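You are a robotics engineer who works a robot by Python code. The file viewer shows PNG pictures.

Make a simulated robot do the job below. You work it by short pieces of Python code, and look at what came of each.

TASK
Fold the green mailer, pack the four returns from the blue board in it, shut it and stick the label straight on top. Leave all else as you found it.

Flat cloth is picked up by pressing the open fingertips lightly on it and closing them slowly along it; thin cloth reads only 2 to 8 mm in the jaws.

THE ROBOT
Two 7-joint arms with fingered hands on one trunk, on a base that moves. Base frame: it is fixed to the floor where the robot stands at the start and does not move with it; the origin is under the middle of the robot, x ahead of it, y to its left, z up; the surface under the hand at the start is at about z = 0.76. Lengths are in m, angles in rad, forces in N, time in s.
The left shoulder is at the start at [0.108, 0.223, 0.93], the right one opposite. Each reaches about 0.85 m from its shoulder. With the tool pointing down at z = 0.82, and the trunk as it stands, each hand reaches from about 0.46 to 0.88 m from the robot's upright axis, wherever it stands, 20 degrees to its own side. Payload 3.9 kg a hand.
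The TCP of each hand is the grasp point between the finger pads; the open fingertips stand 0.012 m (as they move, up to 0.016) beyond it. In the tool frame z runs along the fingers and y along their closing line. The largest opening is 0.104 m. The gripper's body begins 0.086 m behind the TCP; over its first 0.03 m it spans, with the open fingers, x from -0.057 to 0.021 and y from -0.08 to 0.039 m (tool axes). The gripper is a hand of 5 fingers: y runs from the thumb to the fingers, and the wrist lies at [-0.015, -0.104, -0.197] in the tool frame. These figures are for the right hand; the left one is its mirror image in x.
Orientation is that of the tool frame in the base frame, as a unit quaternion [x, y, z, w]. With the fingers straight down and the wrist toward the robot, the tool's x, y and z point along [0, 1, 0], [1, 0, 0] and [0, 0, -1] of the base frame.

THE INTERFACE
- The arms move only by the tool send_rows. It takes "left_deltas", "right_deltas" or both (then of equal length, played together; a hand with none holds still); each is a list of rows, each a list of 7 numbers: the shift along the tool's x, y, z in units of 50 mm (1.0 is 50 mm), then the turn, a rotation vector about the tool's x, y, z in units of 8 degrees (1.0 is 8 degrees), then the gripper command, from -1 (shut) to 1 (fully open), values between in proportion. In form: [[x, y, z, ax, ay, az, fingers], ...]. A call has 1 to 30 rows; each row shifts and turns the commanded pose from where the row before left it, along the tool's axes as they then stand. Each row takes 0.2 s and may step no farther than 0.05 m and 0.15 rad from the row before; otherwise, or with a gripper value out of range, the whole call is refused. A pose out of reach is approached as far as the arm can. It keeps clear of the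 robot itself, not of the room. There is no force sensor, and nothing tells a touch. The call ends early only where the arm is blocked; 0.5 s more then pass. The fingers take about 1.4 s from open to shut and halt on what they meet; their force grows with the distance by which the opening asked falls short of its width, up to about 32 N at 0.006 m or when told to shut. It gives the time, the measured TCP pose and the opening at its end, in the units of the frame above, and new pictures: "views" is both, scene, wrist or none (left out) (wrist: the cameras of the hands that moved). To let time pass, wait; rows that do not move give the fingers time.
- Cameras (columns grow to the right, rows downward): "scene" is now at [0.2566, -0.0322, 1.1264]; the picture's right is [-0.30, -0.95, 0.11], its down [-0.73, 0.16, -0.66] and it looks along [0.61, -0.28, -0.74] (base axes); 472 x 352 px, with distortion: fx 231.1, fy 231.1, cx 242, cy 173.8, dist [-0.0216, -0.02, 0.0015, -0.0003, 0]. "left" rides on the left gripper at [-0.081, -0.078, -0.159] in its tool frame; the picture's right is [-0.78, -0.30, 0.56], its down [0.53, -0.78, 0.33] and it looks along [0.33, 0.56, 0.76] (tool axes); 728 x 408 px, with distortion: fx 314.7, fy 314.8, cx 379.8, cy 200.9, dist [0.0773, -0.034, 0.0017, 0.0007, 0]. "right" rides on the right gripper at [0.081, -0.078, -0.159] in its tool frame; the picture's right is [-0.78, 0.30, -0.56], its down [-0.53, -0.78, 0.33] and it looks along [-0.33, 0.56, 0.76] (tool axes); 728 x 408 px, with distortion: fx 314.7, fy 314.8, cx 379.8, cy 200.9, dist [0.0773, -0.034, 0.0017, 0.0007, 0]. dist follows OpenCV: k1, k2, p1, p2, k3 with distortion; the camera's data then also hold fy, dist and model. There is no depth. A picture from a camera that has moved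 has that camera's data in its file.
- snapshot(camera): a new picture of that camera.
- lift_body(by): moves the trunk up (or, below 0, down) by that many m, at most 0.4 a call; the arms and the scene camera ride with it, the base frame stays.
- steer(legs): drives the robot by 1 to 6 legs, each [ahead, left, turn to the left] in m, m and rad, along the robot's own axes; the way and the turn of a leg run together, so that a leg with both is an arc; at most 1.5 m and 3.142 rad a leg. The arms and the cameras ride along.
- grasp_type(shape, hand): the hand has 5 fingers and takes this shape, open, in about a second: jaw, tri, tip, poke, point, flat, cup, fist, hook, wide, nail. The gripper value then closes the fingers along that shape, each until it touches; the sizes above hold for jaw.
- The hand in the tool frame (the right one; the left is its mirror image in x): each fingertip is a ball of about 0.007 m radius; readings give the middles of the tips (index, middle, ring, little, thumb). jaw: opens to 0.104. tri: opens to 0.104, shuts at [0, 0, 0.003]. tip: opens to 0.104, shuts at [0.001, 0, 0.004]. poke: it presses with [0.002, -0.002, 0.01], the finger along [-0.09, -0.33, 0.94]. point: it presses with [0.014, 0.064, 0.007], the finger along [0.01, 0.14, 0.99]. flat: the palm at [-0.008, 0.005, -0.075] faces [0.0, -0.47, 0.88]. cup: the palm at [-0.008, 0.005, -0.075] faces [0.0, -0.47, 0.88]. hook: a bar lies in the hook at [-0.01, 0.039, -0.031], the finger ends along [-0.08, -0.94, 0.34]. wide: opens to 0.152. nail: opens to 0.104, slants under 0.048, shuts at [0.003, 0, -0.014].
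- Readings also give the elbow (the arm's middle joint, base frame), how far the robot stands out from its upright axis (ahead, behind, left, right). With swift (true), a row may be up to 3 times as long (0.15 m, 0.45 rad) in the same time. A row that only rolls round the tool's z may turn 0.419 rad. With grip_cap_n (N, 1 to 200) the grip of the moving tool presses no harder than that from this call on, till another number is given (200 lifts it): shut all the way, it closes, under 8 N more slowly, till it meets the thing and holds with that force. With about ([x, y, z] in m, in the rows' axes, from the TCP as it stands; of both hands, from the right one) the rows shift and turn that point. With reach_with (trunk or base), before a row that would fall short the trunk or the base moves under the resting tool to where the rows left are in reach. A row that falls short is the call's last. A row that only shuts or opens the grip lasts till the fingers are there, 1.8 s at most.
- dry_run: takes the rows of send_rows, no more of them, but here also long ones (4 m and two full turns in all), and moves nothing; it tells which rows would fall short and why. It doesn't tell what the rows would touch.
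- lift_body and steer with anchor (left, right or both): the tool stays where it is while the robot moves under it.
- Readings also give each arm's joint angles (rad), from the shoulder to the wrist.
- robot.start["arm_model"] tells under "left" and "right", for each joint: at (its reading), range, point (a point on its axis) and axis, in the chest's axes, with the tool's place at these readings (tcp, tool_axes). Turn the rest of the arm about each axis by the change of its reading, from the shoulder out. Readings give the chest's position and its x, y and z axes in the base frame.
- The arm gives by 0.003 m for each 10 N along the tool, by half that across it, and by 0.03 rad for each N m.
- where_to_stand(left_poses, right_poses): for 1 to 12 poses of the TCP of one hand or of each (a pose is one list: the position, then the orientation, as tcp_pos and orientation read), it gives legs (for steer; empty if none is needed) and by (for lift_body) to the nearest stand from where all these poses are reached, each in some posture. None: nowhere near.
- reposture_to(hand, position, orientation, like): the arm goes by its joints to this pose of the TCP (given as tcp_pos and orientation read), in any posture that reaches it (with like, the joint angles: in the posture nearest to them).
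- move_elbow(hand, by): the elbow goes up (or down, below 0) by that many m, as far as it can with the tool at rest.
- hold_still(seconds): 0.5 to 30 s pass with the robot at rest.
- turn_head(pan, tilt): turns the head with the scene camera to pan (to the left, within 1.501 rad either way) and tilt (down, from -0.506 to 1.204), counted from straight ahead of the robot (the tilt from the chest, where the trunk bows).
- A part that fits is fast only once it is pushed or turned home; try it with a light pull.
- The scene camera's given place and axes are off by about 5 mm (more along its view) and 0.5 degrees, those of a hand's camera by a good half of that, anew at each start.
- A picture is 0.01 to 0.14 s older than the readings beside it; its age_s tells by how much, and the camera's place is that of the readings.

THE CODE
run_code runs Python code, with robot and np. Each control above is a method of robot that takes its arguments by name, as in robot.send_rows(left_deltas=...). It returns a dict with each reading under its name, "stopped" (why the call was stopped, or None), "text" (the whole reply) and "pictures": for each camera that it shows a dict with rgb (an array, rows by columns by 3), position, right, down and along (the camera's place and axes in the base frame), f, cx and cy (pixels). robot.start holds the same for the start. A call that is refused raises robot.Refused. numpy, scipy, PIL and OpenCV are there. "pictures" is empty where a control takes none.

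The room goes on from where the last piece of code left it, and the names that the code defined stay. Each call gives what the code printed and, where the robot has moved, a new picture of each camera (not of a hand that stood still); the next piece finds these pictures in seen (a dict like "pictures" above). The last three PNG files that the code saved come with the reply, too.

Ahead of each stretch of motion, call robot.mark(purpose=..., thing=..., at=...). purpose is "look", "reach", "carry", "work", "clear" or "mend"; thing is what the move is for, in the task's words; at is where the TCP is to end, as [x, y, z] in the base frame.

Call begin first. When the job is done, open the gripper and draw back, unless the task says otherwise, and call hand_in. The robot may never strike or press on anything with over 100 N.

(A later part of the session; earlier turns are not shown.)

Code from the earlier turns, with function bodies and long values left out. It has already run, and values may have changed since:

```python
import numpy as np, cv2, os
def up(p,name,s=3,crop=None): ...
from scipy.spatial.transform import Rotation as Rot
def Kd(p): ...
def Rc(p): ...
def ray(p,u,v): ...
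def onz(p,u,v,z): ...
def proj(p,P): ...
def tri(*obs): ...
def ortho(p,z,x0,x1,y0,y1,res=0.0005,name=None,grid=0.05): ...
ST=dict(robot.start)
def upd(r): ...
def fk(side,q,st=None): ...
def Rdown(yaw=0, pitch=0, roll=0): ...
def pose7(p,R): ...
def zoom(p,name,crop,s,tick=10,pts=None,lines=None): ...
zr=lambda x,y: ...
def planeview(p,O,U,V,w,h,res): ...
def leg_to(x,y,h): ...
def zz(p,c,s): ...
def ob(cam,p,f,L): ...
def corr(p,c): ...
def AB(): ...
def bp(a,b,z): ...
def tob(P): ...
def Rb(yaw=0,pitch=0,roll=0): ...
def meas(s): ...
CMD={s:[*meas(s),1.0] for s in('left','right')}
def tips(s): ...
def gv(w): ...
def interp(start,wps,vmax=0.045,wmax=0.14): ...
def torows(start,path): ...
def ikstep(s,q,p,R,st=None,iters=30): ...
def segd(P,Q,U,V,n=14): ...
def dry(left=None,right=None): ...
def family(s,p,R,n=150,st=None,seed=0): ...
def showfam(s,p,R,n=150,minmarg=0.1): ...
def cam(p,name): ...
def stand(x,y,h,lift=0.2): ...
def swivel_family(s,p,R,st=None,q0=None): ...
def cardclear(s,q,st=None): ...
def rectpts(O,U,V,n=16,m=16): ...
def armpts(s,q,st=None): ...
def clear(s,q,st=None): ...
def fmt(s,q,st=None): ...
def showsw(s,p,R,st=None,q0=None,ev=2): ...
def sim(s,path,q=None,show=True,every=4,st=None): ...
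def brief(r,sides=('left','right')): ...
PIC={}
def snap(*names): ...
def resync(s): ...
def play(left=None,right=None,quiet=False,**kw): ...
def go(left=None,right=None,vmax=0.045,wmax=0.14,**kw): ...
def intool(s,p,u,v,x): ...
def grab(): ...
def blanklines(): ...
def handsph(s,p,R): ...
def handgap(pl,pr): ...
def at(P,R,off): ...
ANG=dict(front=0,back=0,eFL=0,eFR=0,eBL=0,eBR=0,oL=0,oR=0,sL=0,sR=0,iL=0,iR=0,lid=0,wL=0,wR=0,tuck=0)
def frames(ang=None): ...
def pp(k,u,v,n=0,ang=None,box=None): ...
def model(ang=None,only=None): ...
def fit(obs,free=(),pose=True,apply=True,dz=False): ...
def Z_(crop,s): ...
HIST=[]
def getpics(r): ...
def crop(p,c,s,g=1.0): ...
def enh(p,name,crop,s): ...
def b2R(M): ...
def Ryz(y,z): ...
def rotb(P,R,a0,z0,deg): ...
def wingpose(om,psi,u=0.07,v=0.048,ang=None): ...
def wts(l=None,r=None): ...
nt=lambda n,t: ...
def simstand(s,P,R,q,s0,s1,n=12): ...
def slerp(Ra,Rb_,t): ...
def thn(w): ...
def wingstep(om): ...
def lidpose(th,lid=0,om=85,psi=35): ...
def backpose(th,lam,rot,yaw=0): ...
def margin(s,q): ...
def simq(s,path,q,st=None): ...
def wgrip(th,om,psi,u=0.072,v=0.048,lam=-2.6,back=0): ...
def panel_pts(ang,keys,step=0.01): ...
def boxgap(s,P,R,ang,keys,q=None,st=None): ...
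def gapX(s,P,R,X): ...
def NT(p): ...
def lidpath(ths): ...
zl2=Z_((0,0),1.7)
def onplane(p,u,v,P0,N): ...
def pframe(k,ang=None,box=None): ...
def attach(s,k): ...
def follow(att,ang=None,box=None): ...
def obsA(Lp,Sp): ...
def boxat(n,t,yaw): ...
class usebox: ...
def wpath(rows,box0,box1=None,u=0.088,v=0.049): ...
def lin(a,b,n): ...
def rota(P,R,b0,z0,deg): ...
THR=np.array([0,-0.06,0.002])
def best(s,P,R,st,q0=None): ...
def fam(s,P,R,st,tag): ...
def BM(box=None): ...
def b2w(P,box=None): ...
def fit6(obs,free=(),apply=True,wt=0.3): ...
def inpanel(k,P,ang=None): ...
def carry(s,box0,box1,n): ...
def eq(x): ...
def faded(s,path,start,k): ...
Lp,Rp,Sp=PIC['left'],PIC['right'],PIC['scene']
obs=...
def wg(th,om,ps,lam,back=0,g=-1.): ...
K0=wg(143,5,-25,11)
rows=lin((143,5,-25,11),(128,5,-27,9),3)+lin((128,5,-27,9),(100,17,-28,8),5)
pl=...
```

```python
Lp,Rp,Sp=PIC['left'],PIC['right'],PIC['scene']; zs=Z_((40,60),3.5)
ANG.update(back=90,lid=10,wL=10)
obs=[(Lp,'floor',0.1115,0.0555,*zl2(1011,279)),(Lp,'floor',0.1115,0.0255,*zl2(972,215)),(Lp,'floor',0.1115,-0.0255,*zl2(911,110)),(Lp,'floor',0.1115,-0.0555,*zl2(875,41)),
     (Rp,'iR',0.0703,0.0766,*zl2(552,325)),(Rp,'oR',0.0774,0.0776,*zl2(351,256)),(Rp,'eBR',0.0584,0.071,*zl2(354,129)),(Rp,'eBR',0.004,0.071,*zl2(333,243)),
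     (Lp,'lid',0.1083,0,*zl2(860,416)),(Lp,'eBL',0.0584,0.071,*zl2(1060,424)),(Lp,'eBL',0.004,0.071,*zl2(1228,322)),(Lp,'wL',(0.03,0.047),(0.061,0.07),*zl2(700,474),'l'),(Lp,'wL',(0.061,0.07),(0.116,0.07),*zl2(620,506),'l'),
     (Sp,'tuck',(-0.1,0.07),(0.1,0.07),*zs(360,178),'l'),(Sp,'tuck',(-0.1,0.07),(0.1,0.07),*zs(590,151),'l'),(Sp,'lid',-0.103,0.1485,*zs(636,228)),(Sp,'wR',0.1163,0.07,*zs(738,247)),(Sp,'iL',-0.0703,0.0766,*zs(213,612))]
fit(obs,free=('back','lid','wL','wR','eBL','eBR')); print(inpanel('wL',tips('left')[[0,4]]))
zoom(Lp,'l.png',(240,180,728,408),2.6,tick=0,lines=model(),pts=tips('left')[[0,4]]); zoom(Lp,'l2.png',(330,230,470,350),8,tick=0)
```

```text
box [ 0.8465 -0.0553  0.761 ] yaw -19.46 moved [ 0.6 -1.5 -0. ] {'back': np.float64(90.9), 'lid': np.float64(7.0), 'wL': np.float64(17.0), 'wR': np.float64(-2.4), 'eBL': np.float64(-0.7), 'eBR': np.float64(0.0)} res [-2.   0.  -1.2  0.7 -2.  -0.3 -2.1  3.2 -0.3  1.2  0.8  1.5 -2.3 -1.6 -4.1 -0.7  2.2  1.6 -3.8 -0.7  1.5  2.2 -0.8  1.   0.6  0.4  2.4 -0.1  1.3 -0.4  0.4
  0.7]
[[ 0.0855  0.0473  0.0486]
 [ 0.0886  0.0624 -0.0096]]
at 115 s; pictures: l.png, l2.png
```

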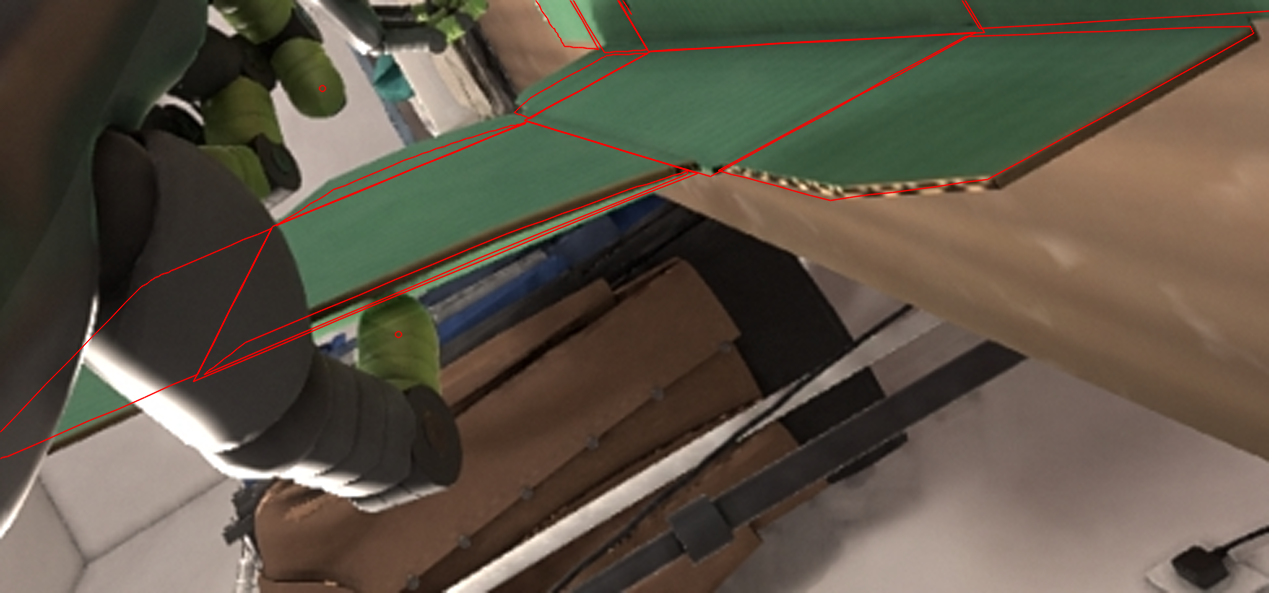

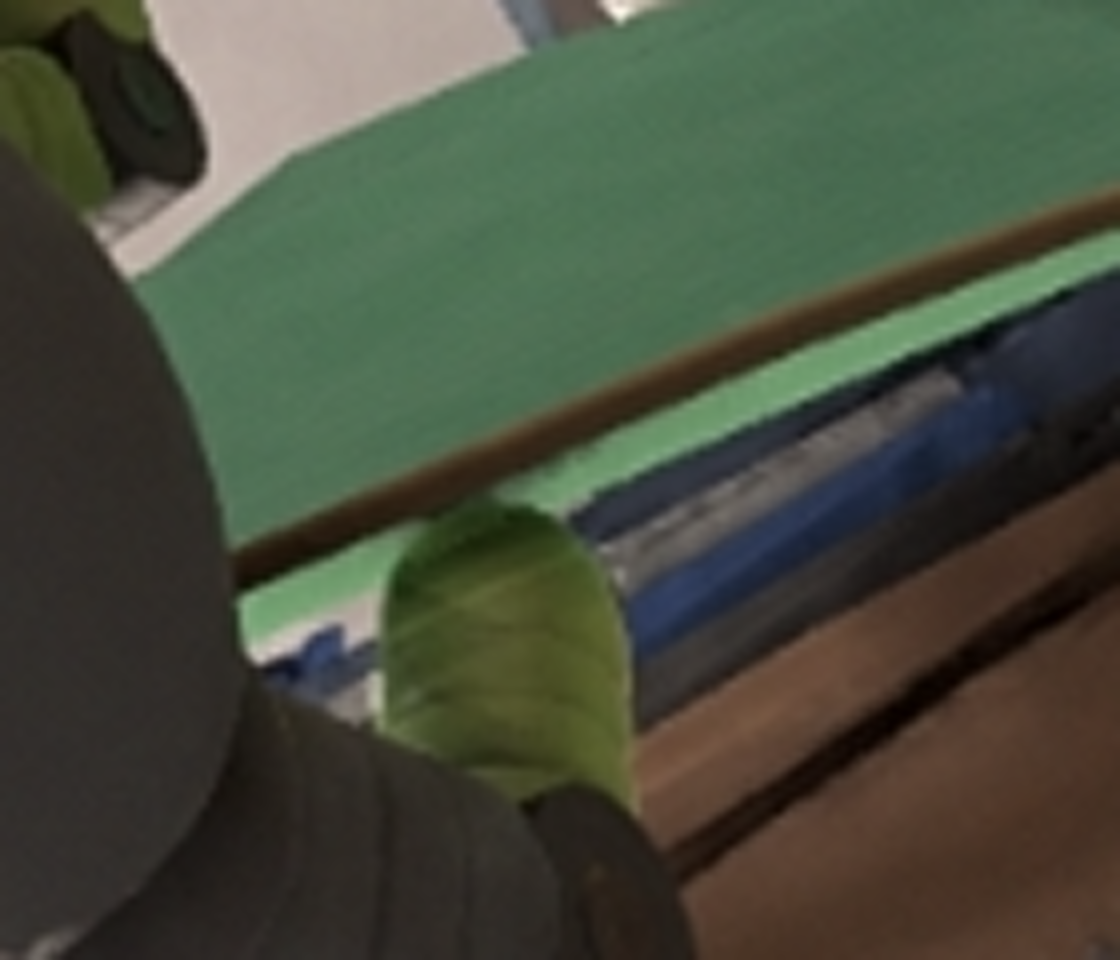

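```python
SC=(0.3001,0.0646,-1.094,0.15); SQ=(0.3001,0.0646,np.radians(-15),0.15); stQ=stand(*SQ)
qr=np.array(ST['right_joint angles']); ql=np.array(ST['left_joint angles'])
print('right now',np.round(tob(CMD['right'][0]),3))
for a,b,z,yaw,pit,roll in((0.0,-0.30,0.20,-20,14,7),(0.02,-0.28,0.22,-15,14,7),(0.04,-0.26,0.24,-15,20,7),(0.04,-0.26,0.24,-15,35,0),(0.06,-0.28,0.24,-10,45,0)):
    K=(bp(a,b,z),Rb(yaw,pit,roll)); q,txt=simq('right',interp(CMD['right'],[(*K,None)]),qr); print((a,b,z,yaw,pit,roll),txt)
    simstand('right',*K,q,SC,SQ)
print()
for pit,roll in((0,0),(8,10)):
    K=(bp(0.075,-0.15,0.215),Rb(0,pit,roll))
    for q0 in([0.8,0.3,-1.0,1.4,0.5,-0.8,0.4],):
        showsw('right',*K,stQ,q0,ev=3)
    print()
```

```text
right now [-0.006 -0.289  0.039]
(0.0, -0.3, 0.2, -20, 14, 7) marg 0.28 err 0.000 jump 0.08 clear [0.1  0.19 0.31 0.17] q [ 1.62 -0.09 -1.44  1.28 -2.36  1.1  -2.02]
right stand change: min clear [0.073 0.292 0.312 0.292] err 0.0000 [ 1.58  1.07 -1.37  2.14 -2.44  1.48 -1.64] elbow [ 0.383 -0.475  1.09 ] card/printer/sign/table [0.074 0.292 0.312 0.292]
(0.02, -0.28, 0.22, -15, 14, 7) marg 0.24 err 0.000 jump 0.08 clear [0.1  0.19 0.3  0.17] q [ 1.66 -0.16 -1.42  1.16 -2.26  1.03 -2.16]
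right stand change: min clear [0.078 0.296 0.303 0.312] err 0.0000 [ 1.63  1.02 -1.36  2.06 -2.38  1.42 -1.74] elbow [ 0.401 -0.469  1.098] card/printer/sign/table [0.078 0.296 0.303 0.312]
(0.04, -0.26, 0.24, -15, 20, 7) marg 0.19 err 0.000 jump 0.06 clear [0.1  0.19 0.31 0.17] q [ 1.67 -0.21 -1.42  1.13 -2.38  0.99 -2.09]
right stand change: min clear [0.076 0.296 0.308 0.325] err 0.0000 [ 1.64  0.94 -1.36  2.03 -2.49  1.45 -1.71] elbow [ 0.424 -0.46   1.098] card/printer/sign/table [0.076 0.296 0.308 0.325]
(0.04, -0.26, 0.24, -15, 35, 0) marg 0.04 err 0.000 jump 0.05 clear [0.1  0.18 0.32 0.17] q [ 1.61 -0.19 -1.51  1.3  -2.82  1.05 -1.82]
right stand change: min clear [0.067 0.265 0.333 0.307] err 0.0000 [ 1.62  0.89 -1.49  2.13 -2.86  1.59 -1.61] elbow [ 0.439 -0.452  1.09 ] card/printer/sign/table [0.069 0.274 0.333 0.307]
(0.06, -0.28, 0.24, -10, 45, 0) marg 0.01 err 0.003 jump 0.48 clear [0.1  0.17 0.31 0.16] q [ 2.15 -0.37 -2.34  1.27 -2.85  0.71 -0.75]
right stand change: min clear [0.191 0.247 0.308 0.29 ] err 0.0133 [ 2.39  0.65 -2.56  2.11 -2.86  1.3  -0.91] elbow [ 0.448 -0.4    1.265] card/printer/sign/table [0.191 0.256 0.311 0.298]

   [ 2.41  0.29 -2.49  1.53  1.7  -0.72  1.22] elbow [ 0.509 -0.304  1.301] card/printer/sign/table [0.252 0.296 0.346 0.321]
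   [ 2.14  0.49 -2.03  1.53  1.37 -1.06  1.21] elbow [ 0.515 -0.365  1.227] card/printer/sign/table [0.194 0.296 0.346 0.321]
   [ 1.81  0.55 -1.52  1.53  1.09 -1.37  1.09] elbow [ 0.526 -0.385  1.139] card/printer/sign/table [0.129 0.294 0.346 0.321]
   [ 1.48  0.46 -1.02  1.53  0.79 -1.63  0.9 ] elbow [ 0.54  -0.365  1.052] card/printer/sign/table [0.093 0.271 0.346 0.292]
   [ 1.24  0.25 -0.59  1.53  0.42 -1.82  0.62] elbow [ 0.555 -0.305  0.98 ] card/printer/sign/table [0.136 0.191 0.346 0.22 ]
   [ 1.12 -0.05 -0.21  1.53 -0.02 -1.89  0.27] elbow [ 0.568 -0.216  0.943] card/printer/sign/table [0.199 0.112 0.346 0.183]
   [ 1.11 -0.37  0.15  1.53 -0.45 -1.81 -0.08] elbow [ 0.575 -0.119  0.951] card/printer/sign/table [0.254 0.109 0.346 0.191]

   [ 2.4   0.43 -2.47  1.7   1.29 -0.58  1.6 ] elbow [ 0.487 -0.345  1.291] card/printer/sign/table [0.236 0.296 0.337 0.311]
   [ 2.09  0.64 -1.98  1.7   1.13 -0.92  1.41] elbow [ 0.488 -0.402  1.204] card/printer/sign/table [0.168 0.296 0.337 0.311]
   [ 1.72  0.68 -1.46  1.7   0.96 -1.2   1.23] elbow [ 0.496 -0.415  1.114] card/printer/sign/table [0.095 0.294 0.337 0.311]
   [ 1.36  0.57 -0.95  1.7   0.74 -1.45  1.  ] elbow [ 0.509 -0.39   1.024] card/printer/sign/table [0.052 0.27  0.337 0.264]
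   [ 1.11  0.31 -0.51  1.7   0.44 -1.66  0.69] elbow [ 0.527 -0.321  0.947] card/printer/sign/table [0.115 0.182 0.337 0.187]
   [ 1.   -0.03 -0.14  1.7   0.07 -1.76  0.32] elbow [ 0.545 -0.219  0.91 ] card/printer/sign/table [0.192 0.082 0.337 0.15 ]
at 115 s; pictures: none, as the robot has not moved
```

```python
ALLK=['floor','front','back','lid','tuck','wL','wR','eFL','eFR','eBL','eBR','oL','oR','iL','iR']
def flipq(q): q=np.array(q,float); return np.r_[q[:4],q[4]-np.sign(q[4])*np.pi,-q[5],q[6]-np.sign(q[6])*np.pi]
def simjoint(s,q0,q1,st=None,ang=None,n=13,show=True):
    X=panel_pts(ang or {},ALLK); mc=np.ones(4)*9; mg=9; out=[]
    for t in np.linspace(0,1,n):
        q=np.array(q0)*(1-t)+np.array(q1)*t; P,R,_,_=fk(s,q,st); mc=np.minimum(mc,clear(s,q,st)); g=min(gapX(s,P,R,X),np.linalg.norm(X-P,axis=1).min()-0.03); mg=min(mg,g); out.append(np.round(tob(P),2).tolist())
    print('joint move: clear',np.round(mc,3),'box gap %.3f'%mg,out[::2] if show else '')
RL=(CMD['right'][0]+[0,0,0.07],CMD['right'][1]); q1,txt=simq('right',interp(CMD['right'],[(*RL,None)]),qr); print(txt)
for K in((bp(0.02,-0.27,0.25),Rb(0,10,10)),(bp(0.0,-0.26,0.25),Rb(0,15,10))):
    f=swivel_family('right',*K,None,flipq(q1))
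    for q in f:
        if -2.3<q[2]<-1.6:
            print(fmt('right',q)); simjoint('right',q1,q,ang={'back':80}); simstand('right',*K,q,SC,(0.3001,0.0646,np.radians(-20),0.15))
    print()
```

```text
marg 0.26 err 0.000 jump 0.06 clear [0.1  0.19 0.32 0.17] q [ 1.46 -0.09 -1.54  1.29 -2.54  1.02 -1.91]
[ 2.2  -0.28 -2.26  0.99  2.51 -0.45  0.23] elbow [ 0.342 -0.26   1.252] card/printer/sign/table [0.226 0.351 0.287 0.344]
joint move: clear [0.101 0.199 0.28  0.192] box gap 0.046 [[-0.01, -0.29, 0.11], [-0.04, -0.17, 0.12], [-0.02, -0.11, 0.2], [0.04, -0.15, 0.27], [0.08, -0.24, 0.28], [0.06, -0.29, 0.25], [0.02, -0.27, 0.25]]
right stand change: min clear [0.225 0.305 0.287 0.344] err 0.0001 [ 2.59  0.69 -2.54  1.89  1.31 -0.54  1.37] elbow [ 0.365 -0.407  1.297] card/printer/sign/table [0.225 0.305 0.287 0.344]
[ 2.15 -0.25 -2.16  0.99  2.31 -0.49  0.33] elbow [ 0.337 -0.272  1.242] card/printer/sign/table [0.219 0.351 0.287 0.344]
joint move: clear [0.101 0.204 0.279 0.194] box gap 0.048 [[-0.01, -0.29, 0.11], [-0.03, -0.17, 0.13], [-0.01, -0.12, 0.21], [0.05, -0.16, 0.28], [0.08, -0.24, 0.29], [0.07, -0.29, 0.26], [0.02, -0.27, 0.25]]
right stand change: min clear [0.222 0.305 0.287 0.344] err 0.0001 [ 2.59  0.68 -2.55  1.89  1.31 -0.53  1.38] elbow [ 0.366 -0.406  1.299] card/printer/sign/table [0.226 0.305 0.287 0.344]
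[ 2.1  -0.22 -2.05  0.99  2.12 -0.54  0.41] elbow [ 0.333 -0.284  1.229] card/printer/sign/table [0.211 0.351 0.287 0.344]
joint move: clear [0.101 0.208 0.278 0.196] box gap 0.052 [[-0.01, -0.29, 0.11], [-0.03, -0.17, 0.13], [-0.01, -0.12, 0.22], [0.05, -0.17, 0.29], [0.09, -0.25, 0.3], [0.07, -0.3, 0.26], [0.02, -0.27, 0.25]]
right stand change: min clear [0.213 0.305 0.287 0.344] err 0.0001 [ 2.59  0.69 -2.54  1.89  1.31 -0.54  1.37] elbow [ 0.366 -0.407  1.298] card/printer/sign/table [0.225 0.305 0.287 0.344]
[ 2.03 -0.19 -1.93  0.99  1.94 -0.61  0.47] elbow [ 0.33  -0.295  1.213] card/printer/sign/table [0.201 0.351 0.287 0.344]
joint move: clear [0.101 0.213 0.275 0.198] box gap 0.054 [[-0.01, -0.29, 0.11], [-0.02, -0.17, 0.14], [0.0, -0.13, 0.23], [0.06, -0.17, 0.31], [0.09, -0.26, 0.31], [0.07, -0.3, 0.27], [0.02, -0.27, 0.25]]
right stand change: min clear [0.203 0.305 0.287 0.344] err 0.0001 [ 2.58  0.7  -2.53  1.89  1.31 -0.55  1.37] elbow [ 0.365 -0.409  1.296] card/printer/sign/table [0.224 0.305 0.287 0.344]
[ 1.96 -0.17 -1.8   0.99  1.76 -0.69  0.51] elbow [ 0.328 -0.305  1.194] card/printer/sign/table [0.19  0.351 0.287 0.344]
joint move: clear [0.101 0.215 0.271 0.2  ] box gap 0.054 [[-0.01, -0.29, 0.11], [-0.02, -0.17, 0.14], [0.01, -0.13, 0.25], [0.06, -0.18, 0.33], [0.09, -0.27, 0.33], [0.08, -0.31, 0.28], [0.02, -0.27, 0.25]]
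right stand change: min clear [0.19  0.305 0.287 0.344] err 0.0000 [ 2.4   0.84 -2.25  1.89  1.25 -0.75  1.27] elbow [ 0.362 -0.441  1.245] card/printer/sign/table [0.198 0.305 0.287 0.344]
[ 1.88 -0.16 -1.65  0.99  1.6  -0.77  0.52] elbow [ 0.328 -0.312  1.172] card/printer/sign/table [0.176 0.351 0.287 0.344]
joint move: clear [0.101 0.215 0.267 0.2  ] box gap 0.058 [[-0.01, -0.29, 0.11], [-0.01, -0.17, 0.15], [0.02, -0.14, 0.26], [0.07, -0.19, 0.35], [0.1, -0.28, 0.35], [0.08, -0.31, 0.29], [0.02, -0.27, 0.25]]
right stand change: min clear [0.168 0.305 0.287 0.344] err 0.0000 [ 2.16  0.92 -1.92  1.89  1.19 -0.93  1.18] elbow [ 0.364 -0.461  1.194] card/printer/sign/table [0.168 0.305 0.287 0.344]

[ 2.28 -0.22 -2.27  1.23  2.2  -0.24  0.56] elbow [ 0.32  -0.263  1.277] card/printer/sign/table [0.223 0.328 0.316 0.339]
joint move: clear [0.101 0.196 0.316 0.195] box gap 0.063 [[-0.01, -0.29, 0.11], [-0.04, -0.17, 0.12], [-0.05, -0.11, 0.19], [-0.0, -0.12, 0.25], [0.03, -0.18, 0.27], [0.03, -0.24, 0.25], [-0.0, -0.26, 0.25]]
right stand change: min clear [0.213 0.305 0.315 0.339] err 0.0002 [ 2.62  0.72 -2.56  2.03  1.   -0.58  1.67] elbow [ 0.353 -0.411  1.299] card/printer/sign/table [0.213 0.305 0.316 0.339]
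[ 2.23 -0.19 -2.19  1.23  2.01 -0.3   0.67] elbow [ 0.316 -0.276  1.267] card/printer/sign/table [0.219 0.328 0.316 0.339]
joint move: clear [0.101 0.2   0.316 0.197] box gap 0.063 [[-0.01, -0.29, 0.11], [-0.04, -0.17, 0.13], [-0.04, -0.11, 0.2], [0.0, -0.13, 0.26], [0.04, -0.19, 0.27], [0.03, -0.24, 0.26], [-0.0, -0.26, 0.25]]
right stand change: min clear [0.213 0.305 0.315 0.339] err 0.0002 [ 2.62  0.72 -2.56  2.03  1.   -0.58  1.67] elbow [ 0.353 -0.411  1.299] card/printer/sign/table [0.213 0.305 0.316 0.339]
[ 2.17 -0.15 -2.09  1.23  1.83 -0.37  0.75] elbow [ 0.31  -0.291  1.253] card/printer/sign/table [0.212 0.328 0.316 0.339]
joint move: clear [0.101 0.204 0.315 0.198] box gap 0.064 [[-0.01, -0.29, 0.11], [-0.03, -0.17, 0.13], [-0.03, -0.12, 0.21], [0.01, -0.14, 0.27], [0.04, -0.2, 0.29], [0.04, -0.25, 0.27], [-0.0, -0.26, 0.25]]
right stand change: min clear [0.213 0.305 0.315 0.339] err 0.0002 [ 2.62  0.72 -2.55  2.03  1.   -0.58  1.67] elbow [ 0.353 -0.412  1.298] card/printer/sign/table [0.213 0.305 0.316 0.339]
[ 2.09 -0.11 -1.97  1.23  1.67 -0.46  0.79] elbow [ 0.305 -0.307  1.232] card/printer/sign/table [0.202 0.328 0.316 0.339]
joint move: clear [0.101 0.208 0.312 0.199] box gap 0.064 [[-0.01, -0.29, 0.11], [-0.03, -0.18, 0.14], [-0.02, -0.13, 0.22], [0.02, -0.15, 0.29], [0.05, -0.21, 0.3], [0.04, -0.26, 0.28], [-0.0, -0.26, 0.25]]
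right stand change: min clear [0.202 0.305 0.316 0.339] err 0.0000 [ 2.53  0.81 -2.42  2.03  1.02 -0.68  1.57] elbow [ 0.35  -0.431  1.271] card/printer/sign/table [0.202 0.305 0.316 0.339]
[ 2.   -0.08 -1.83  1.23  1.52 -0.57  0.8 ] elbow [ 0.302 -0.321  1.207] card/printer/sign/table [0.189 0.328 0.316 0.339]
joint move: clear [0.101 0.213 0.308 0.2  ] box gap 0.067 [[-0.01, -0.29, 0.11], [-0.02, -0.18, 0.14], [-0.01, -0.13, 0.24], [0.03, -0.16, 0.31], [0.06, -0.22, 0.32], [0.05, -0.27, 0.29], [-0.0, -0.26, 0.25]]
right stand change: min clear [0.177 0.305 0.316 0.339] err 0.0000 [ 2.32  0.92 -2.13  2.03  1.02 -0.84  1.42] elbow [ 0.349 -0.456  1.221] card/printer/sign/table [0.177 0.305 0.316 0.339]
[ 1.9  -0.06 -1.69  1.23  1.39 -0.68  0.78] elbow [ 0.301 -0.331  1.178] card/printer/sign/table [0.174 0.328 0.316 0.339]
joint move: clear [0.101 0.215 0.305 0.2  ] box gap 0.069 [[-0.01, -0.29, 0.11], [-0.02, -0.18, 0.15], [-0.0, -0.13, 0.25], [0.03, -0.17, 0.33], [0.06, -0.24, 0.34], [0.05, -0.28, 0.29], [-0.0, -0.26, 0.25]]
right stand change: min clear [0.154 0.305 0.316 0.339] err 0.0000 [ 2.1   0.98 -1.86  2.03  1.   -0.97  1.32] elbow [ 0.352 -0.468  1.179] card/printer/sign/table [0.154 0.305 0.316 0.339]
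at 115 s; pictures: none, as the robot has not moved
```

```python
O,U,V,N=frames()['wL']; Vw=b2R(np.eye(3))@V; Nw=b2R(np.eye(3))@N; P,R,g=CMD['left']
W1=(P+0.02*Vw-0.012*Nw,R,g); W2=(P+0.055*Vw-0.008*Nw,R,g)
SQ=(0.3001,0.0646,np.radians(-18),0.15); stQ=stand(*SQ)
RA=Rb(-20,38); PA=at(bp(-0.17,-0.03,0.06),RA,THR)
for K in((bp(-0.08,0.24,0.16),R),(bp(-0.08,0.22,0.16),Rb(-60,55,-20)),(bp(-0.08,0.22,0.16),Rb(-50,50,0)),(bp(-0.07,0.24,0.16),Rb(-40,45,0))):
    q,txt=simq('left',interp(CMD['left'],[W1,W2,(*K,None)]),ql); print(txt)
    q2=simstand('left',*K,q,SC,SQ)
    q3,txt=simq('left',interp([*K,0],[(PA,RA,0)]),q2,stQ); print('   to LA',txt)
print(np.round(b2R(np.eye(3)).T@R,2))
showsw('left',PA,RA,stQ,[1.15,0.74,-1.67,2.14,-0.38,-1.19,1.64])
```

```text
marg 0.11 err 0.000 jump 0.10 clear [0.55 0.3  0.75 0.19] q [-0.85  0.61  1.45  1.61 -0.81  1.89  0.24]
left stand change: min clear [0.537 0.299 0.779 0.195] err 0.0001 [ 0.74  1.03 -0.41  1.41 -0.84  1.64  0.25] elbow [0.611 0.49  0.971] card/printer/sign/table [0.665 0.38  0.862 0.211]
   to LA marg 0.14 err 0.000 jump 0.27 clear [0.47 0.12 0.62 0.11] q [ 0.7   0.59 -1.23  2.35 -0.38 -1.24  1.12]
marg 0.07 err 0.000 jump 0.11 clear [0.55 0.3  0.75 0.18] q [-1.09  0.63  1.16  1.53 -0.23  1.47  1.58]
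left stand change: min clear [0.537 0.299 0.779 0.179] err 0.0001 [ 0.65  1.02 -0.51  1.34 -0.41  1.29  1.72] elbow [0.599 0.491 0.957] card/printer/sign/table [0.665 0.38  0.849 0.179]
   to LA marg 0.13 err 0.000 jump 0.56 clear [0.47 0.12 0.62 0.16] q [ 1.05  0.64 -1.59  2.35 -0.36 -1.35  1.43]
marg 0.05 err 0.000 jump 0.11 clear [0.55 0.3  0.75 0.19] q [-1.11  0.29  1.27  1.94 -0.43  0.97  1.56]
left stand change: min clear [0.537 0.299 0.779 0.202] err 0.0001 [ 0.13  1.25 -0.18  1.85 -0.33  0.57  1.51] elbow [0.529 0.552 0.999] card/printer/sign/table [0.665 0.38  0.848 0.202]
   to LA marg 0.12 err 0.000 jump 0.40 clear [0.47 0.12 0.62 0.12] q [ 0.75  0.6  -1.28  2.35 -0.38 -1.26  1.17]
marg 0.04 err 0.000 jump 0.17 clear [0.55 0.3  0.75 0.18] q [-1.11  0.24  1.33  2.02 -0.6   0.8   1.73]
left stand change: min clear [0.537 0.299 0.779 0.21 ] err 0.0001 [-0.    1.33 -0.07  1.94 -0.45  0.35  1.67] elbow [0.521 0.563 1.022] card/printer/sign/table [0.665 0.38  0.855 0.21 ]
   to LA marg 0.11 err 0.000 jump 0.49 clear [0.47 0.12 0.62 0.12] q [ 0.76  0.61 -1.3   2.35 -0.38 -1.26  1.18]
[[ 0.07 -0.82  0.56]
 [-0.36 -0.55 -0.76]
 [ 0.93 -0.15 -0.33]]
   [ 1.92  0.21 -2.47  2.35 -0.12 -1.6   2.35] elbow [0.734 0.22  1.162] card/printer/sign/table [0.466 0.125 0.623 0.161]
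   [ 1.71  0.42 -2.25  2.35 -0.23 -1.55  2.05] elbow [0.742 0.284 1.095] card/printer/sign/table [0.466 0.125 0.623 0.161]
   [ 1.44  0.56 -1.99  2.35 -0.3  -1.47  1.77] elbow [0.726 0.33  1.025] card/printer/sign/table [0.466 0.125 0.623 0.161]
   [ 1.15  0.63 -1.69  2.35 -0.35 -1.38  1.51] elbow [0.693 0.359 0.96 ] card/printer/sign/table [0.466 0.125 0.622 0.161]
   [ 0.86  0.62 -1.39  2.35 -0.38 -1.29  1.27] elbow [0.647 0.372 0.901] card/printer/sign/table [0.466 0.125 0.623 0.141]
   [ 0.57  0.54 -1.11  2.35 -0.38 -1.19  1.  ] elbow [0.589 0.369 0.847] card/printer/sign/table [0.466 0.125 0.623 0.087]
   [ 0.32  0.39 -0.85  2.35 -0.35 -1.09  0.71] elbow [0.519 0.347 0.805] card/printer/sign/table [0.466 0.125 0.623 0.045]
   [ 0.13  0.19 -0.65  2.35 -0.28 -1.    0.38] elbow [0.445 0.305 0.78 ] card/printer/sign/table [0.466 0.125 0.623 0.02 ]
   [-0.03 -0.05 -0.49  2.35 -0.17 -0.93  0.02] elbow [0.376 0.249 0.779] card/printer/sign/table [0.466 0.125 0.623 0.019]
   [-0.14 -0.3  -0.37  2.35 -0.03 -0.9  -0.35] elbow [0.321 0.185 0.8  ] card/printer/sign/table [0.466 0.125 0.623 0.04 ]
at 115 s; pictures: none, as the robot has not moved
```

```python
def wg2(th,om,ps,lam=7,u=0.085,v=0.05,back=0): return wgrip(th,om,ps,u=u,v=v,lam=lam,back=back)
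for h in(-40,-33,-27):
    SQ=(0.3001,0.0646,np.radians(h),0.15); stQ=stand(*SQ); print('=== heading',h)
    K=wg2(90,23,-25); q,txt=simq('left',interp(CMD['left'],[(*K,None)]),ql)
    q=simstand('left',*K,q,SC,SQ)
    K2=wg2(84,23,-25); path=[(*K2,0)]+[(*rota(*K2,-0.119,0,d),0) for d in(4,8,12,16)]
    q,txt=simq('left',path,q,stQ); print(' lift',txt)
    for yaw in(0,15):
        R=Rb(yaw,36); P=at(bp(-0.135,0.035,0.02),R,THR)
        for sc,qq in best('right',P,R,stQ): print(' R1 yaw',yaw,'%.2f'%sc,fmt('right',qq,stQ))
    R=Rb(5,12); fam('right',at(bp(-0.02,0.035,0.05),R,[0,-0.03,0]),R,stQ,' R 140')
    fam('right',bp(-0.005,-0.05,0.012),Rb(0,0,0),stQ,' R pin')
    for yaw,pit,roll in((0,0,-25),(-30,0,-25),(-90,15,0)): fam('left',bp(0,0.215,0.012),Rb(yaw,pit,roll),stQ,' L pin %d'%yaw)
```

```text
=== heading -40
left stand change: min clear [0.537 0.299 0.72  0.219] err 0.0001 [-0.91  2.03  0.35  1.16  0.18  1.5  -0.4 ] elbow [0.775 0.338 1.166] card/printer/sign/table [0.612 0.338 0.72  0.219]
 lift marg 0.12 err 0.000 jump 0.17 clear [0.61 0.34 0.64 0.22] q [-0.69  2.27  0.26  1.21  0.12  1.43 -0.02]
 R1 yaw 0 0.12 [ 1.13 -0.28 -1.78  1.57 -0.25 -1.55  1.59] elbow [ 0.462 -0.218  0.935] card/printer/sign/table [0.173 0.08  0.541 0.122]
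 R1 yaw 15 0.20 [ 1.19 -0.17 -1.79  1.66 -0.22 -1.28  1.55] elbow [ 0.454 -0.256  0.946] card/printer/sign/table [0.135 0.08  0.524 0.122]
 R 140 0.00 [ 1.4  -0.4  -1.63  1.08 -2.65  1.13 -1.86] elbow [ 0.502 -0.205  1.018] card/printer/sign/table [0.202 0.165 0.52  0.153]
 R 140 0.00 [ 1.35 -0.4  -1.57  1.08  0.43 -1.16  1.23] elbow [ 0.499 -0.202  1.005] card/printer/sign/table [0.202 0.157 0.523 0.153]
 R pin 0.19 [ 1.39 -0.21 -1.63  1.17 -2.45  1.17 -1.94] elbow [ 0.481 -0.26   1.009] card/printer/sign/table [0.142 0.155 0.471 0.118]
 R pin 0.19 [ 1.37 -0.21 -1.61  1.17  0.67 -1.18  1.19] elbow [ 0.48  -0.26   1.005] card/printer/sign/table [0.142 0.153 0.471 0.118]
 L pin 0 0.31 [ 0.44  1.69 -0.96  1.86  1.15 -0.17  1.06] elbow [0.694 0.455 1.13 ] card/printer/sign/table [0.612 0.338 0.781 0.102]
 L pin 0 0.31 [ 0.45  1.69 -0.97  1.86  1.15 -0.17  1.06] elbow [0.694 0.455 1.129] card/printer/sign/table [0.612 0.338 0.781 0.102]
 L pin -30 0.31 [ 1.66  1.55 -2.05  1.55  2.45 -0.61 -0.65] elbow [0.708 0.443 1.094] card/printer/sign/table [0.612 0.338 0.781 0.102]
 L pin -90 0.33 [ 0.39  1.24 -0.38  1.24 -0.92  1.32  1.52] elbow [0.714 0.411 1.   ] card/printer/sign/table [0.612 0.338 0.77  0.105]
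=== heading -33
left stand change: min clear [0.537 0.299 0.72  0.219] err 0.0002 [-1.07  2.26  0.41  1.04  0.3   1.54 -0.43] elbow [0.77  0.323 1.166] card/printer/sign/table [0.631 0.351 0.72  0.219]
 lift marg 0.02 err 0.000 jump 0.32 clear [0.63 0.35 0.64 0.22] q [-0.83  2.53  0.21  1.07  0.35  1.5  -0.12]
 R1 yaw 0 0.20 [ 1.25 -0.21 -1.84  1.65 -0.14 -1.66  1.73] elbow [ 0.503 -0.229  0.963] card/printer/sign/table [0.176 0.09  0.503 0.122]
 R1 yaw 15 0.25 [ 1.43 -0.15 -1.98  1.74 -0.07 -1.41  1.85] elbow [ 0.513 -0.26   1.015] card/printer/sign/table [0.155 0.093 0.476 0.122]
 R 140 0.15 [ 1.41 -0.25 -1.62  1.22 -2.67  1.21 -1.79] elbow [ 0.524 -0.227  1.017] card/printer/sign/table [0.186 0.168 0.49  0.153]
 R 140 0.15 [ 1.38 -0.25 -1.58  1.22  0.44 -1.23  1.32] elbow [ 0.522 -0.226  1.009] card/printer/sign/table [0.186 0.163 0.492 0.153]
 R pin 0.34 [ 1.39 -0.06 -1.61  1.3  -2.48  1.24 -1.86] elbow [ 0.5   -0.284  1.007] card/printer/sign/table [0.128 0.159 0.463 0.118]
 R pin 0.34 [ 1.36 -0.06 -1.57  1.3   0.63 -1.26  1.25] elbow [ 0.497 -0.282  0.997] card/printer/sign/table [0.128 0.153 0.465 0.118]
 L pin 0 0.31 [ 0.    1.12  0.    1.8   1.17 -0.79  0.56] elbow [0.624 0.473 0.96 ] card/printer/sign/table [0.631 0.351 0.781 0.102]
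 L pin -30 0.31 [ 0.32  1.06 -0.14  1.48  1.65 -1.1  -0.29] elbow [0.659 0.437 0.947] card/printer/sign/table [0.631 0.351 0.781 0.102]
 L pin -90 0.33 [ 0.61  0.93 -0.25  1.15 -1.3   1.56  1.63] elbow [0.696 0.384 0.937] card/printer/sign/table [0.631 0.351 0.77  0.105]
=== heading -27
left stand change: min clear [0.537 0.299 0.72  0.219] err 0.0001 [-1.14  2.5   0.3   0.91  0.51  1.63 -0.49] elbow [0.762 0.296 1.166] card/printer/sign/table [0.646 0.363 0.72  0.219]
 lift marg 0.01 err 0.019 jump 0.14 clear [0.65 0.36 0.64 0.23] q [-1.01  2.56  0.6   0.92  0.12  1.53  0.03]
 R1 yaw 0 0.06 [ 1.71 -0.34 -2.21  1.71 -2.77  1.67 -0.85] elbow [ 0.568 -0.182  1.099] card/printer/sign/table [0.241 0.125 0.494 0.122]
 R1 yaw 0 0.25 [ 1.35 -0.15 -1.92  1.71 -0.03 -1.74  1.87] elbow [ 0.539 -0.231  0.992] card/printer/sign/table [0.185 0.099 0.476 0.122]
 R1 yaw 15 0.28 [ 1.54 -0.11 -2.07  1.8   0.01 -1.49  1.99] elbow [ 0.549 -0.253  1.046] card/printer/sign/table [0.174 0.097 0.455 0.122]
 R 140 0.27 [ 1.53 -0.13 -1.75  1.33 -2.57  1.22 -1.62] elbow [ 0.552 -0.243  1.049] card/printer/sign/table [0.184 0.184 0.459 0.153]
 R 140 0.28 [ 1.37 -0.12 -1.55  1.33  0.41 -1.3   1.36] elbow [ 0.54  -0.241  1.002] card/printer/sign/table [0.178 0.161 0.468 0.153]
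 R pin 0.39 [ 1.72 -0.01 -2.04  1.42 -2.2   1.02 -1.51] elbow [ 0.542 -0.284  1.104] card/printer/sign/table [0.165 0.182 0.439 0.118]
 R pin 0.39 [ 1.67  0.01 -1.98  1.42  0.9  -1.07  1.59] elbow [ 0.539 -0.291  1.09 ] card/printer/sign/table [0.154 0.182 0.437 0.118]
 L pin 0 0.31 [ 0.3   0.97 -0.19  1.73  1.11 -0.93  0.49] elbow [0.613 0.458 0.923] card/printer/sign/table [0.646 0.363 0.781 0.102]
 L pin -30 0.31 [ 0.75  1.1  -0.72  1.4   1.81 -0.97 -0.32] elbow [0.668 0.449 0.982] card/printer/sign/table [0.646 0.363 0.781 0.102]
 L pin -90 0.33 [ 0.81  0.79 -0.38  1.04 -1.39  1.61  1.61] elbow [0.692 0.372 0.933] card/printer/sign/table [0.646 0.359 0.77  0.105]
at 115 s; pictures: none, as the robot has not moved
```

```python
SQ=(0.3001,0.0646,np.radians(-33),0.15); stQ=stand(*SQ)
K=wg2(90,23,-25); f=swivel_family('left',*K,None,ql)
for q in f[::2]:
    if 0.2<q[1]<1.1:
        print(fmt('left',q)); q2=simstand('left',*K,q,SC,SQ,n=20)
        K2=wg2(86,23,-25); path=[(*K2,0)]+[(*rota(*K2,-0.119,0,d),0) for d in(4,8,12,16)]
        print('     lift',simq('left',path,q2,stQ)[1])
print([ (h['text'][:80] if isinstance(h,dict) and 'text' in h else type(h)) for h in HIST[-2:]] if isinstance(HIST,list) else type(HIST))
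```

```text
[-0.27  0.97  1.01  1.32 -1.02  1.94  0.36] elbow [0.74  0.313 0.939] card/printer/sign/table [0.549 0.303 0.72  0.179]
left stand change: min clear [0.537 0.298 0.72  0.178] err 0.0000 [ 0.93  0.81 -0.25  1.04 -1.13  1.88  0.31] elbow [0.739 0.327 0.959] card/printer/sign/table [0.631 0.348 0.72  0.199]
     lift marg 0.07 err 0.000 jump 0.13 clear [0.63 0.35 0.64 0.21] q [ 1.22  0.74 -0.43  1.13 -1.28  1.92  0.67]
[-0.62  1.08  1.02  1.32 -0.78  1.76  0.21] elbow [0.741 0.349 0.991] card/printer/sign/table [0.549 0.303 0.721 0.219]
left stand change: min clear [0.537 0.299 0.72  0.219] err 0.0001 [-1.08  2.24  0.46  1.04  0.27  1.54 -0.41] elbow [0.769 0.327 1.163] card/printer/sign/table [0.631 0.351 0.72  0.219]
     lift marg 0.00 err 0.000 jump 0.13 clear [0.63 0.35 0.64 0.22] q [-0.82  2.44  0.36  1.13  0.18  1.44 -0.07]
[<class 'tuple'>, <class 'tuple'>]
at 115 s; pictures: none, as the robot has not moved
```

```python
K=wg2(87,30,-25); print(inpanel('wL',[K[0]+K[1]@np.array(v) for v in ST['left_fingertips']]))
q,txt=simq('left',interp(CMD['left'],[(*K,None)]),ql); print(txt)
for qq in swivel_family('left',*K,None,q):
    if 0.6<qq[1]<1.0 and qq[0]<0.1:
        print(fmt('left',qq)); q2=simstand('left',*K,qq,SC,SQ,n=20)
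        print('     lift',simq('left',[(*rota(*K,-0.119,0,d),0) for d in(4,8,12,16,19)],q2,stQ)[1])
XB=panel_pts({'back':87},ALLK)
def ride(P,R,dh):
    M=Rot.from_euler('z',dh).as_matrix(); c=np.array([*ST['robot x, y, heading'][:2],0]); return c+M@(P-c),M@R
dh=SQ[2]-SC[2]
R1=Rb(10,36); H1=(at(bp(-0.20,0.02,0.10),R1,THR),R1)
for a,b,z in((-0.05,-0.29,0.20),(-0.07,-0.28,0.22),(-0.04,-0.30,0.18)):
    KR=(bp(a,b,z),Rb(-20,14,7)); q1,txt=simq('right',interp(CMD['right'],[(*KR,None)]),qr); print((a,b,z),txt)
    print('  ride gap',np.round([min(gapX('right',*ride(*KR,dh*t),XB),np.linalg.norm(XB-ride(*KR,dh*t)[0],axis=1).min()-0.035) for t in np.linspace(0,1,6)],3),np.round(tob(ride(*KR,dh)[0]),3),handgap([K],[ride(*KR,dh)]))
    for qq in swivel_family('right',*H1,stQ,[1.43,-0.15,-1.98,1.74,-0.07,-1.41,1.85]):
        if -2.05<qq[2]<-1.8: print('  ',fmt('right',qq,stQ)); simjoint('right',q1,qq,stQ,ang={'back':87})
```

```text
[[ 0.0899  0.0368  0.0307]
 [ 0.1131  0.0686  0.0067]
 [ 0.1311  0.0713  0.0022]
 [ 0.1434  0.0731 -0.0011]
 [ 0.0876  0.0483 -0.0284]]
marg 0.35 err 0.000 jump 0.14 clear [0.55 0.3  0.72 0.22] q [-0.64  1.03  1.06  1.39 -0.78  1.66  0.33]
[-0.13  0.86  1.08  1.39 -1.15  1.96  0.54] elbow [0.73  0.29  0.907] card/printer/sign/table [0.549 0.298 0.718 0.147]
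left stand change: min clear [0.537 0.292 0.718 0.146] err 0.0000 [ 0.84  0.74 -0.05  1.14 -1.24  1.85  0.47] elbow [0.727 0.318 0.934] card/printer/sign/table [0.631 0.344 0.718 0.174]
     lift marg 0.13 err 0.000 jump 0.09 clear [0.63 0.34 0.63 0.18] q [ 1.12  0.7  -0.28  1.34 -1.42  1.88  0.85]
[-0.29  0.92  1.05  1.39 -1.03  1.84  0.48] elbow [0.728 0.317 0.929] card/printer/sign/table [0.549 0.302 0.718 0.169]
left stand change: min clear [0.537 0.297 0.718 0.168] err 0.0000 [ 0.85  0.83 -0.21  1.14 -1.11  1.76  0.43] elbow [0.729 0.339 0.95 ] card/printer/sign/table [0.631 0.348 0.718 0.19 ]
     lift marg 0.22 err 0.000 jump 0.09 clear [0.63 0.35 0.63 0.2 ] q [ 1.16  0.78 -0.42  1.34 -1.32  1.78  0.83]
[-0.46  0.98  1.05  1.39 -0.91  1.74  0.41] elbow [0.728 0.34  0.955] card/printer/sign/table [0.549 0.303 0.718 0.195]
left stand change: min clear [0.537 0.299 0.718 0.194] err 0.0000 [ 0.89  0.91 -0.37  1.14 -0.99  1.69  0.38] elbow [0.731 0.355 0.968] card/printer/sign/table [0.631 0.351 0.718 0.208]
     lift marg 0.30 err 0.000 jump 0.09 clear [0.63 0.35 0.63 0.22] q [ 1.22  0.85 -0.56  1.34 -1.22  1.71  0.8 ]
(-0.05, -0.29, 0.2) marg 0.26 err 0.000 jump 0.11 clear [0.1  0.19 0.33 0.17] q [ 1.6   0.02 -1.44  1.55 -2.41  1.21 -1.91]
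  ride gap [0.136 0.088 0.058 0.042 0.026 0.027] [-0.007 -0.011  0.2  ] [0.124]
   [ 1.78 -0.25 -1.99  2.04  0.28 -1.73  2.08] elbow [ 0.535 -0.233  1.124] card/printer/sign/table [0.209 0.15  0.479 0.202]
joint move: clear [0.114 0.15  0.452 0.202] box gap 0.018 [[0.0, -0.02, 0.19], [-0.13, 0.13, 0.22], [-0.21, 0.19, 0.3], [-0.21, 0.2, 0.34], [-0.17, 0.18, 0.3], [-0.15, 0.13, 0.21], [-0.15, 0.03, 0.14]]
   [ 1.65 -0.2  -1.92  2.04  0.17 -1.76  1.93] elbow [ 0.53  -0.249  1.083] card/printer/sign/table [0.18  0.15  0.471 0.202]
joint move: clear [0.114 0.15  0.452 0.202] box gap 0.018 [[0.0, -0.02, 0.19], [-0.12, 0.13, 0.22], [-0.2, 0.19, 0.3], [-0.2, 0.19, 0.35], [-0.15, 0.17, 0.31], [-0.14, 0.12, 0.22], [-0.15, 0.03, 0.14]]
   [ 1.51 -0.16 -1.84  2.04  0.06 -1.78  1.77] elbow [ 0.52  -0.259  1.041] card/printer/sign/table [0.159 0.15  0.471 0.202]
joint move: clear [0.114 0.15  0.452 0.202] box gap 0.018 [[0.0, -0.02, 0.19], [-0.12, 0.13, 0.21], [-0.2, 0.18, 0.3], [-0.19, 0.18, 0.36], [-0.14, 0.15, 0.32], [-0.13, 0.1, 0.23], [-0.15, 0.03, 0.14]]
(-0.07, -0.28, 0.22) marg 0.24 err 0.000 jump 0.12 clear [0.1  0.18 0.33 0.17] q [ 1.63  0.05 -1.41  1.64 -2.39  1.29 -1.88]
  ride gap [0.147 0.106 0.081 0.06  0.047 0.048] [-0.029 -0.012  0.22 ] [0.133]
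   [ 1.78 -0.25 -1.99  2.04  0.28 -1.73  2.08] elbow [ 0.535 -0.233  1.124] card/printer/sign/table [0.209 0.15  0.479 0.202]
joint move: clear [0.113 0.15  0.453 0.202] box gap 0.038 [[-0.02, -0.02, 0.21], [-0.15, 0.13, 0.23], [-0.23, 0.19, 0.3], [-0.23, 0.2, 0.34], [-0.18, 0.18, 0.3], [-0.15, 0.13, 0.21], [-0.15, 0.03, 0.14]]
   [ 1.65 -0.2  -1.92  2.04  0.17 -1.76  1.93] elbow [ 0.53  -0.249  1.083] card/printer/sign/table [0.18  0.15  0.471 0.202]
joint move: clear [0.113 0.15  0.453 0.202] box gap 0.038 [[-0.02, -0.02, 0.21], [-0.15, 0.13, 0.23], [-0.23, 0.18, 0.3], [-0.22, 0.19, 0.35], [-0.17, 0.17, 0.32], [-0.14, 0.12, 0.22], [-0.15, 0.03, 0.14]]
   [ 1.51 -0.16 -1.84  2.04  0.06 -1.78  1.77] elbow [ 0.52  -0.259  1.041] card/printer/sign/table [0.159 0.15  0.471 0.202]
joint move: clear [0.113 0.15  0.453 0.202] box gap 0.038 [[-0.02, -0.02, 0.21], [-0.14, 0.12, 0.23], [-0.22, 0.18, 0.31], [-0.21, 0.18, 0.36], [-0.16, 0.15, 0.33], [-0.13, 0.11, 0.23], [-0.15, 0.03, 0.14]]
(-0.04, -0.3, 0.18) marg 0.25 err 0.000 jump 0.09 clear [0.09 0.18 0.33 0.17] q [ 1.57  0.02 -1.46  1.49 -2.43  1.15 -1.92]
  ride gap [0.137 0.085 0.048 0.025 0.014 0.015] [ 0.007 -0.015  0.18 ] [0.123]
   [ 1.78 -0.25 -1.99  2.04  0.28 -1.73  2.08] elbow [ 0.535 -0.233  1.124] card/printer/sign/table [0.209 0.15  0.479 0.202]
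joint move: clear [0.11  0.15  0.45  0.202] box gap 0.007 [[0.02, -0.02, 0.17], [-0.11, 0.13, 0.2], [-0.19, 0.19, 0.29], [-0.19, 0.2, 0.33], [-0.16, 0.18, 0.29], [-0.14, 0.13, 0.21], [-0.15, 0.03, 0.14]]
   [ 1.65 -0.2  -1.92  2.04  0.17 -1.76  1.93] elbow [ 0.53  -0.249  1.083] card/printer/sign/table [0.18  0.15  0.471 0.202]
joint move: clear [0.11  0.15  0.45  0.202] box gap 0.007 [[0.02, -0.02, 0.17], [-0.11, 0.13, 0.2], [-0.19, 0.19, 0.29], [-0.18, 0.19, 0.34], [-0.14, 0.16, 0.31], [-0.13, 0.11, 0.22], [-0.15, 0.03, 0.14]]
   [ 1.51 -0.16 -1.84  2.04  0.06 -1.78  1.77] elbow [ 0.52  -0.259  1.041] card/printer/sign/table [0.159 0.15  0.471 0.202]
joint move: clear [0.11  0.15  0.45  0.202] box gap 0.007 [[0.02, -0.02, 0.17], [-0.11, 0.13, 0.2], [-0.18, 0.18, 0.29], [-0.17, 0.18, 0.35], [-0.13, 0.15, 0.32], [-0.12, 0.1, 0.23], [-0.15, 0.03, 0.14]]
at 115 s; pictures: none, as the robot has not moved
```

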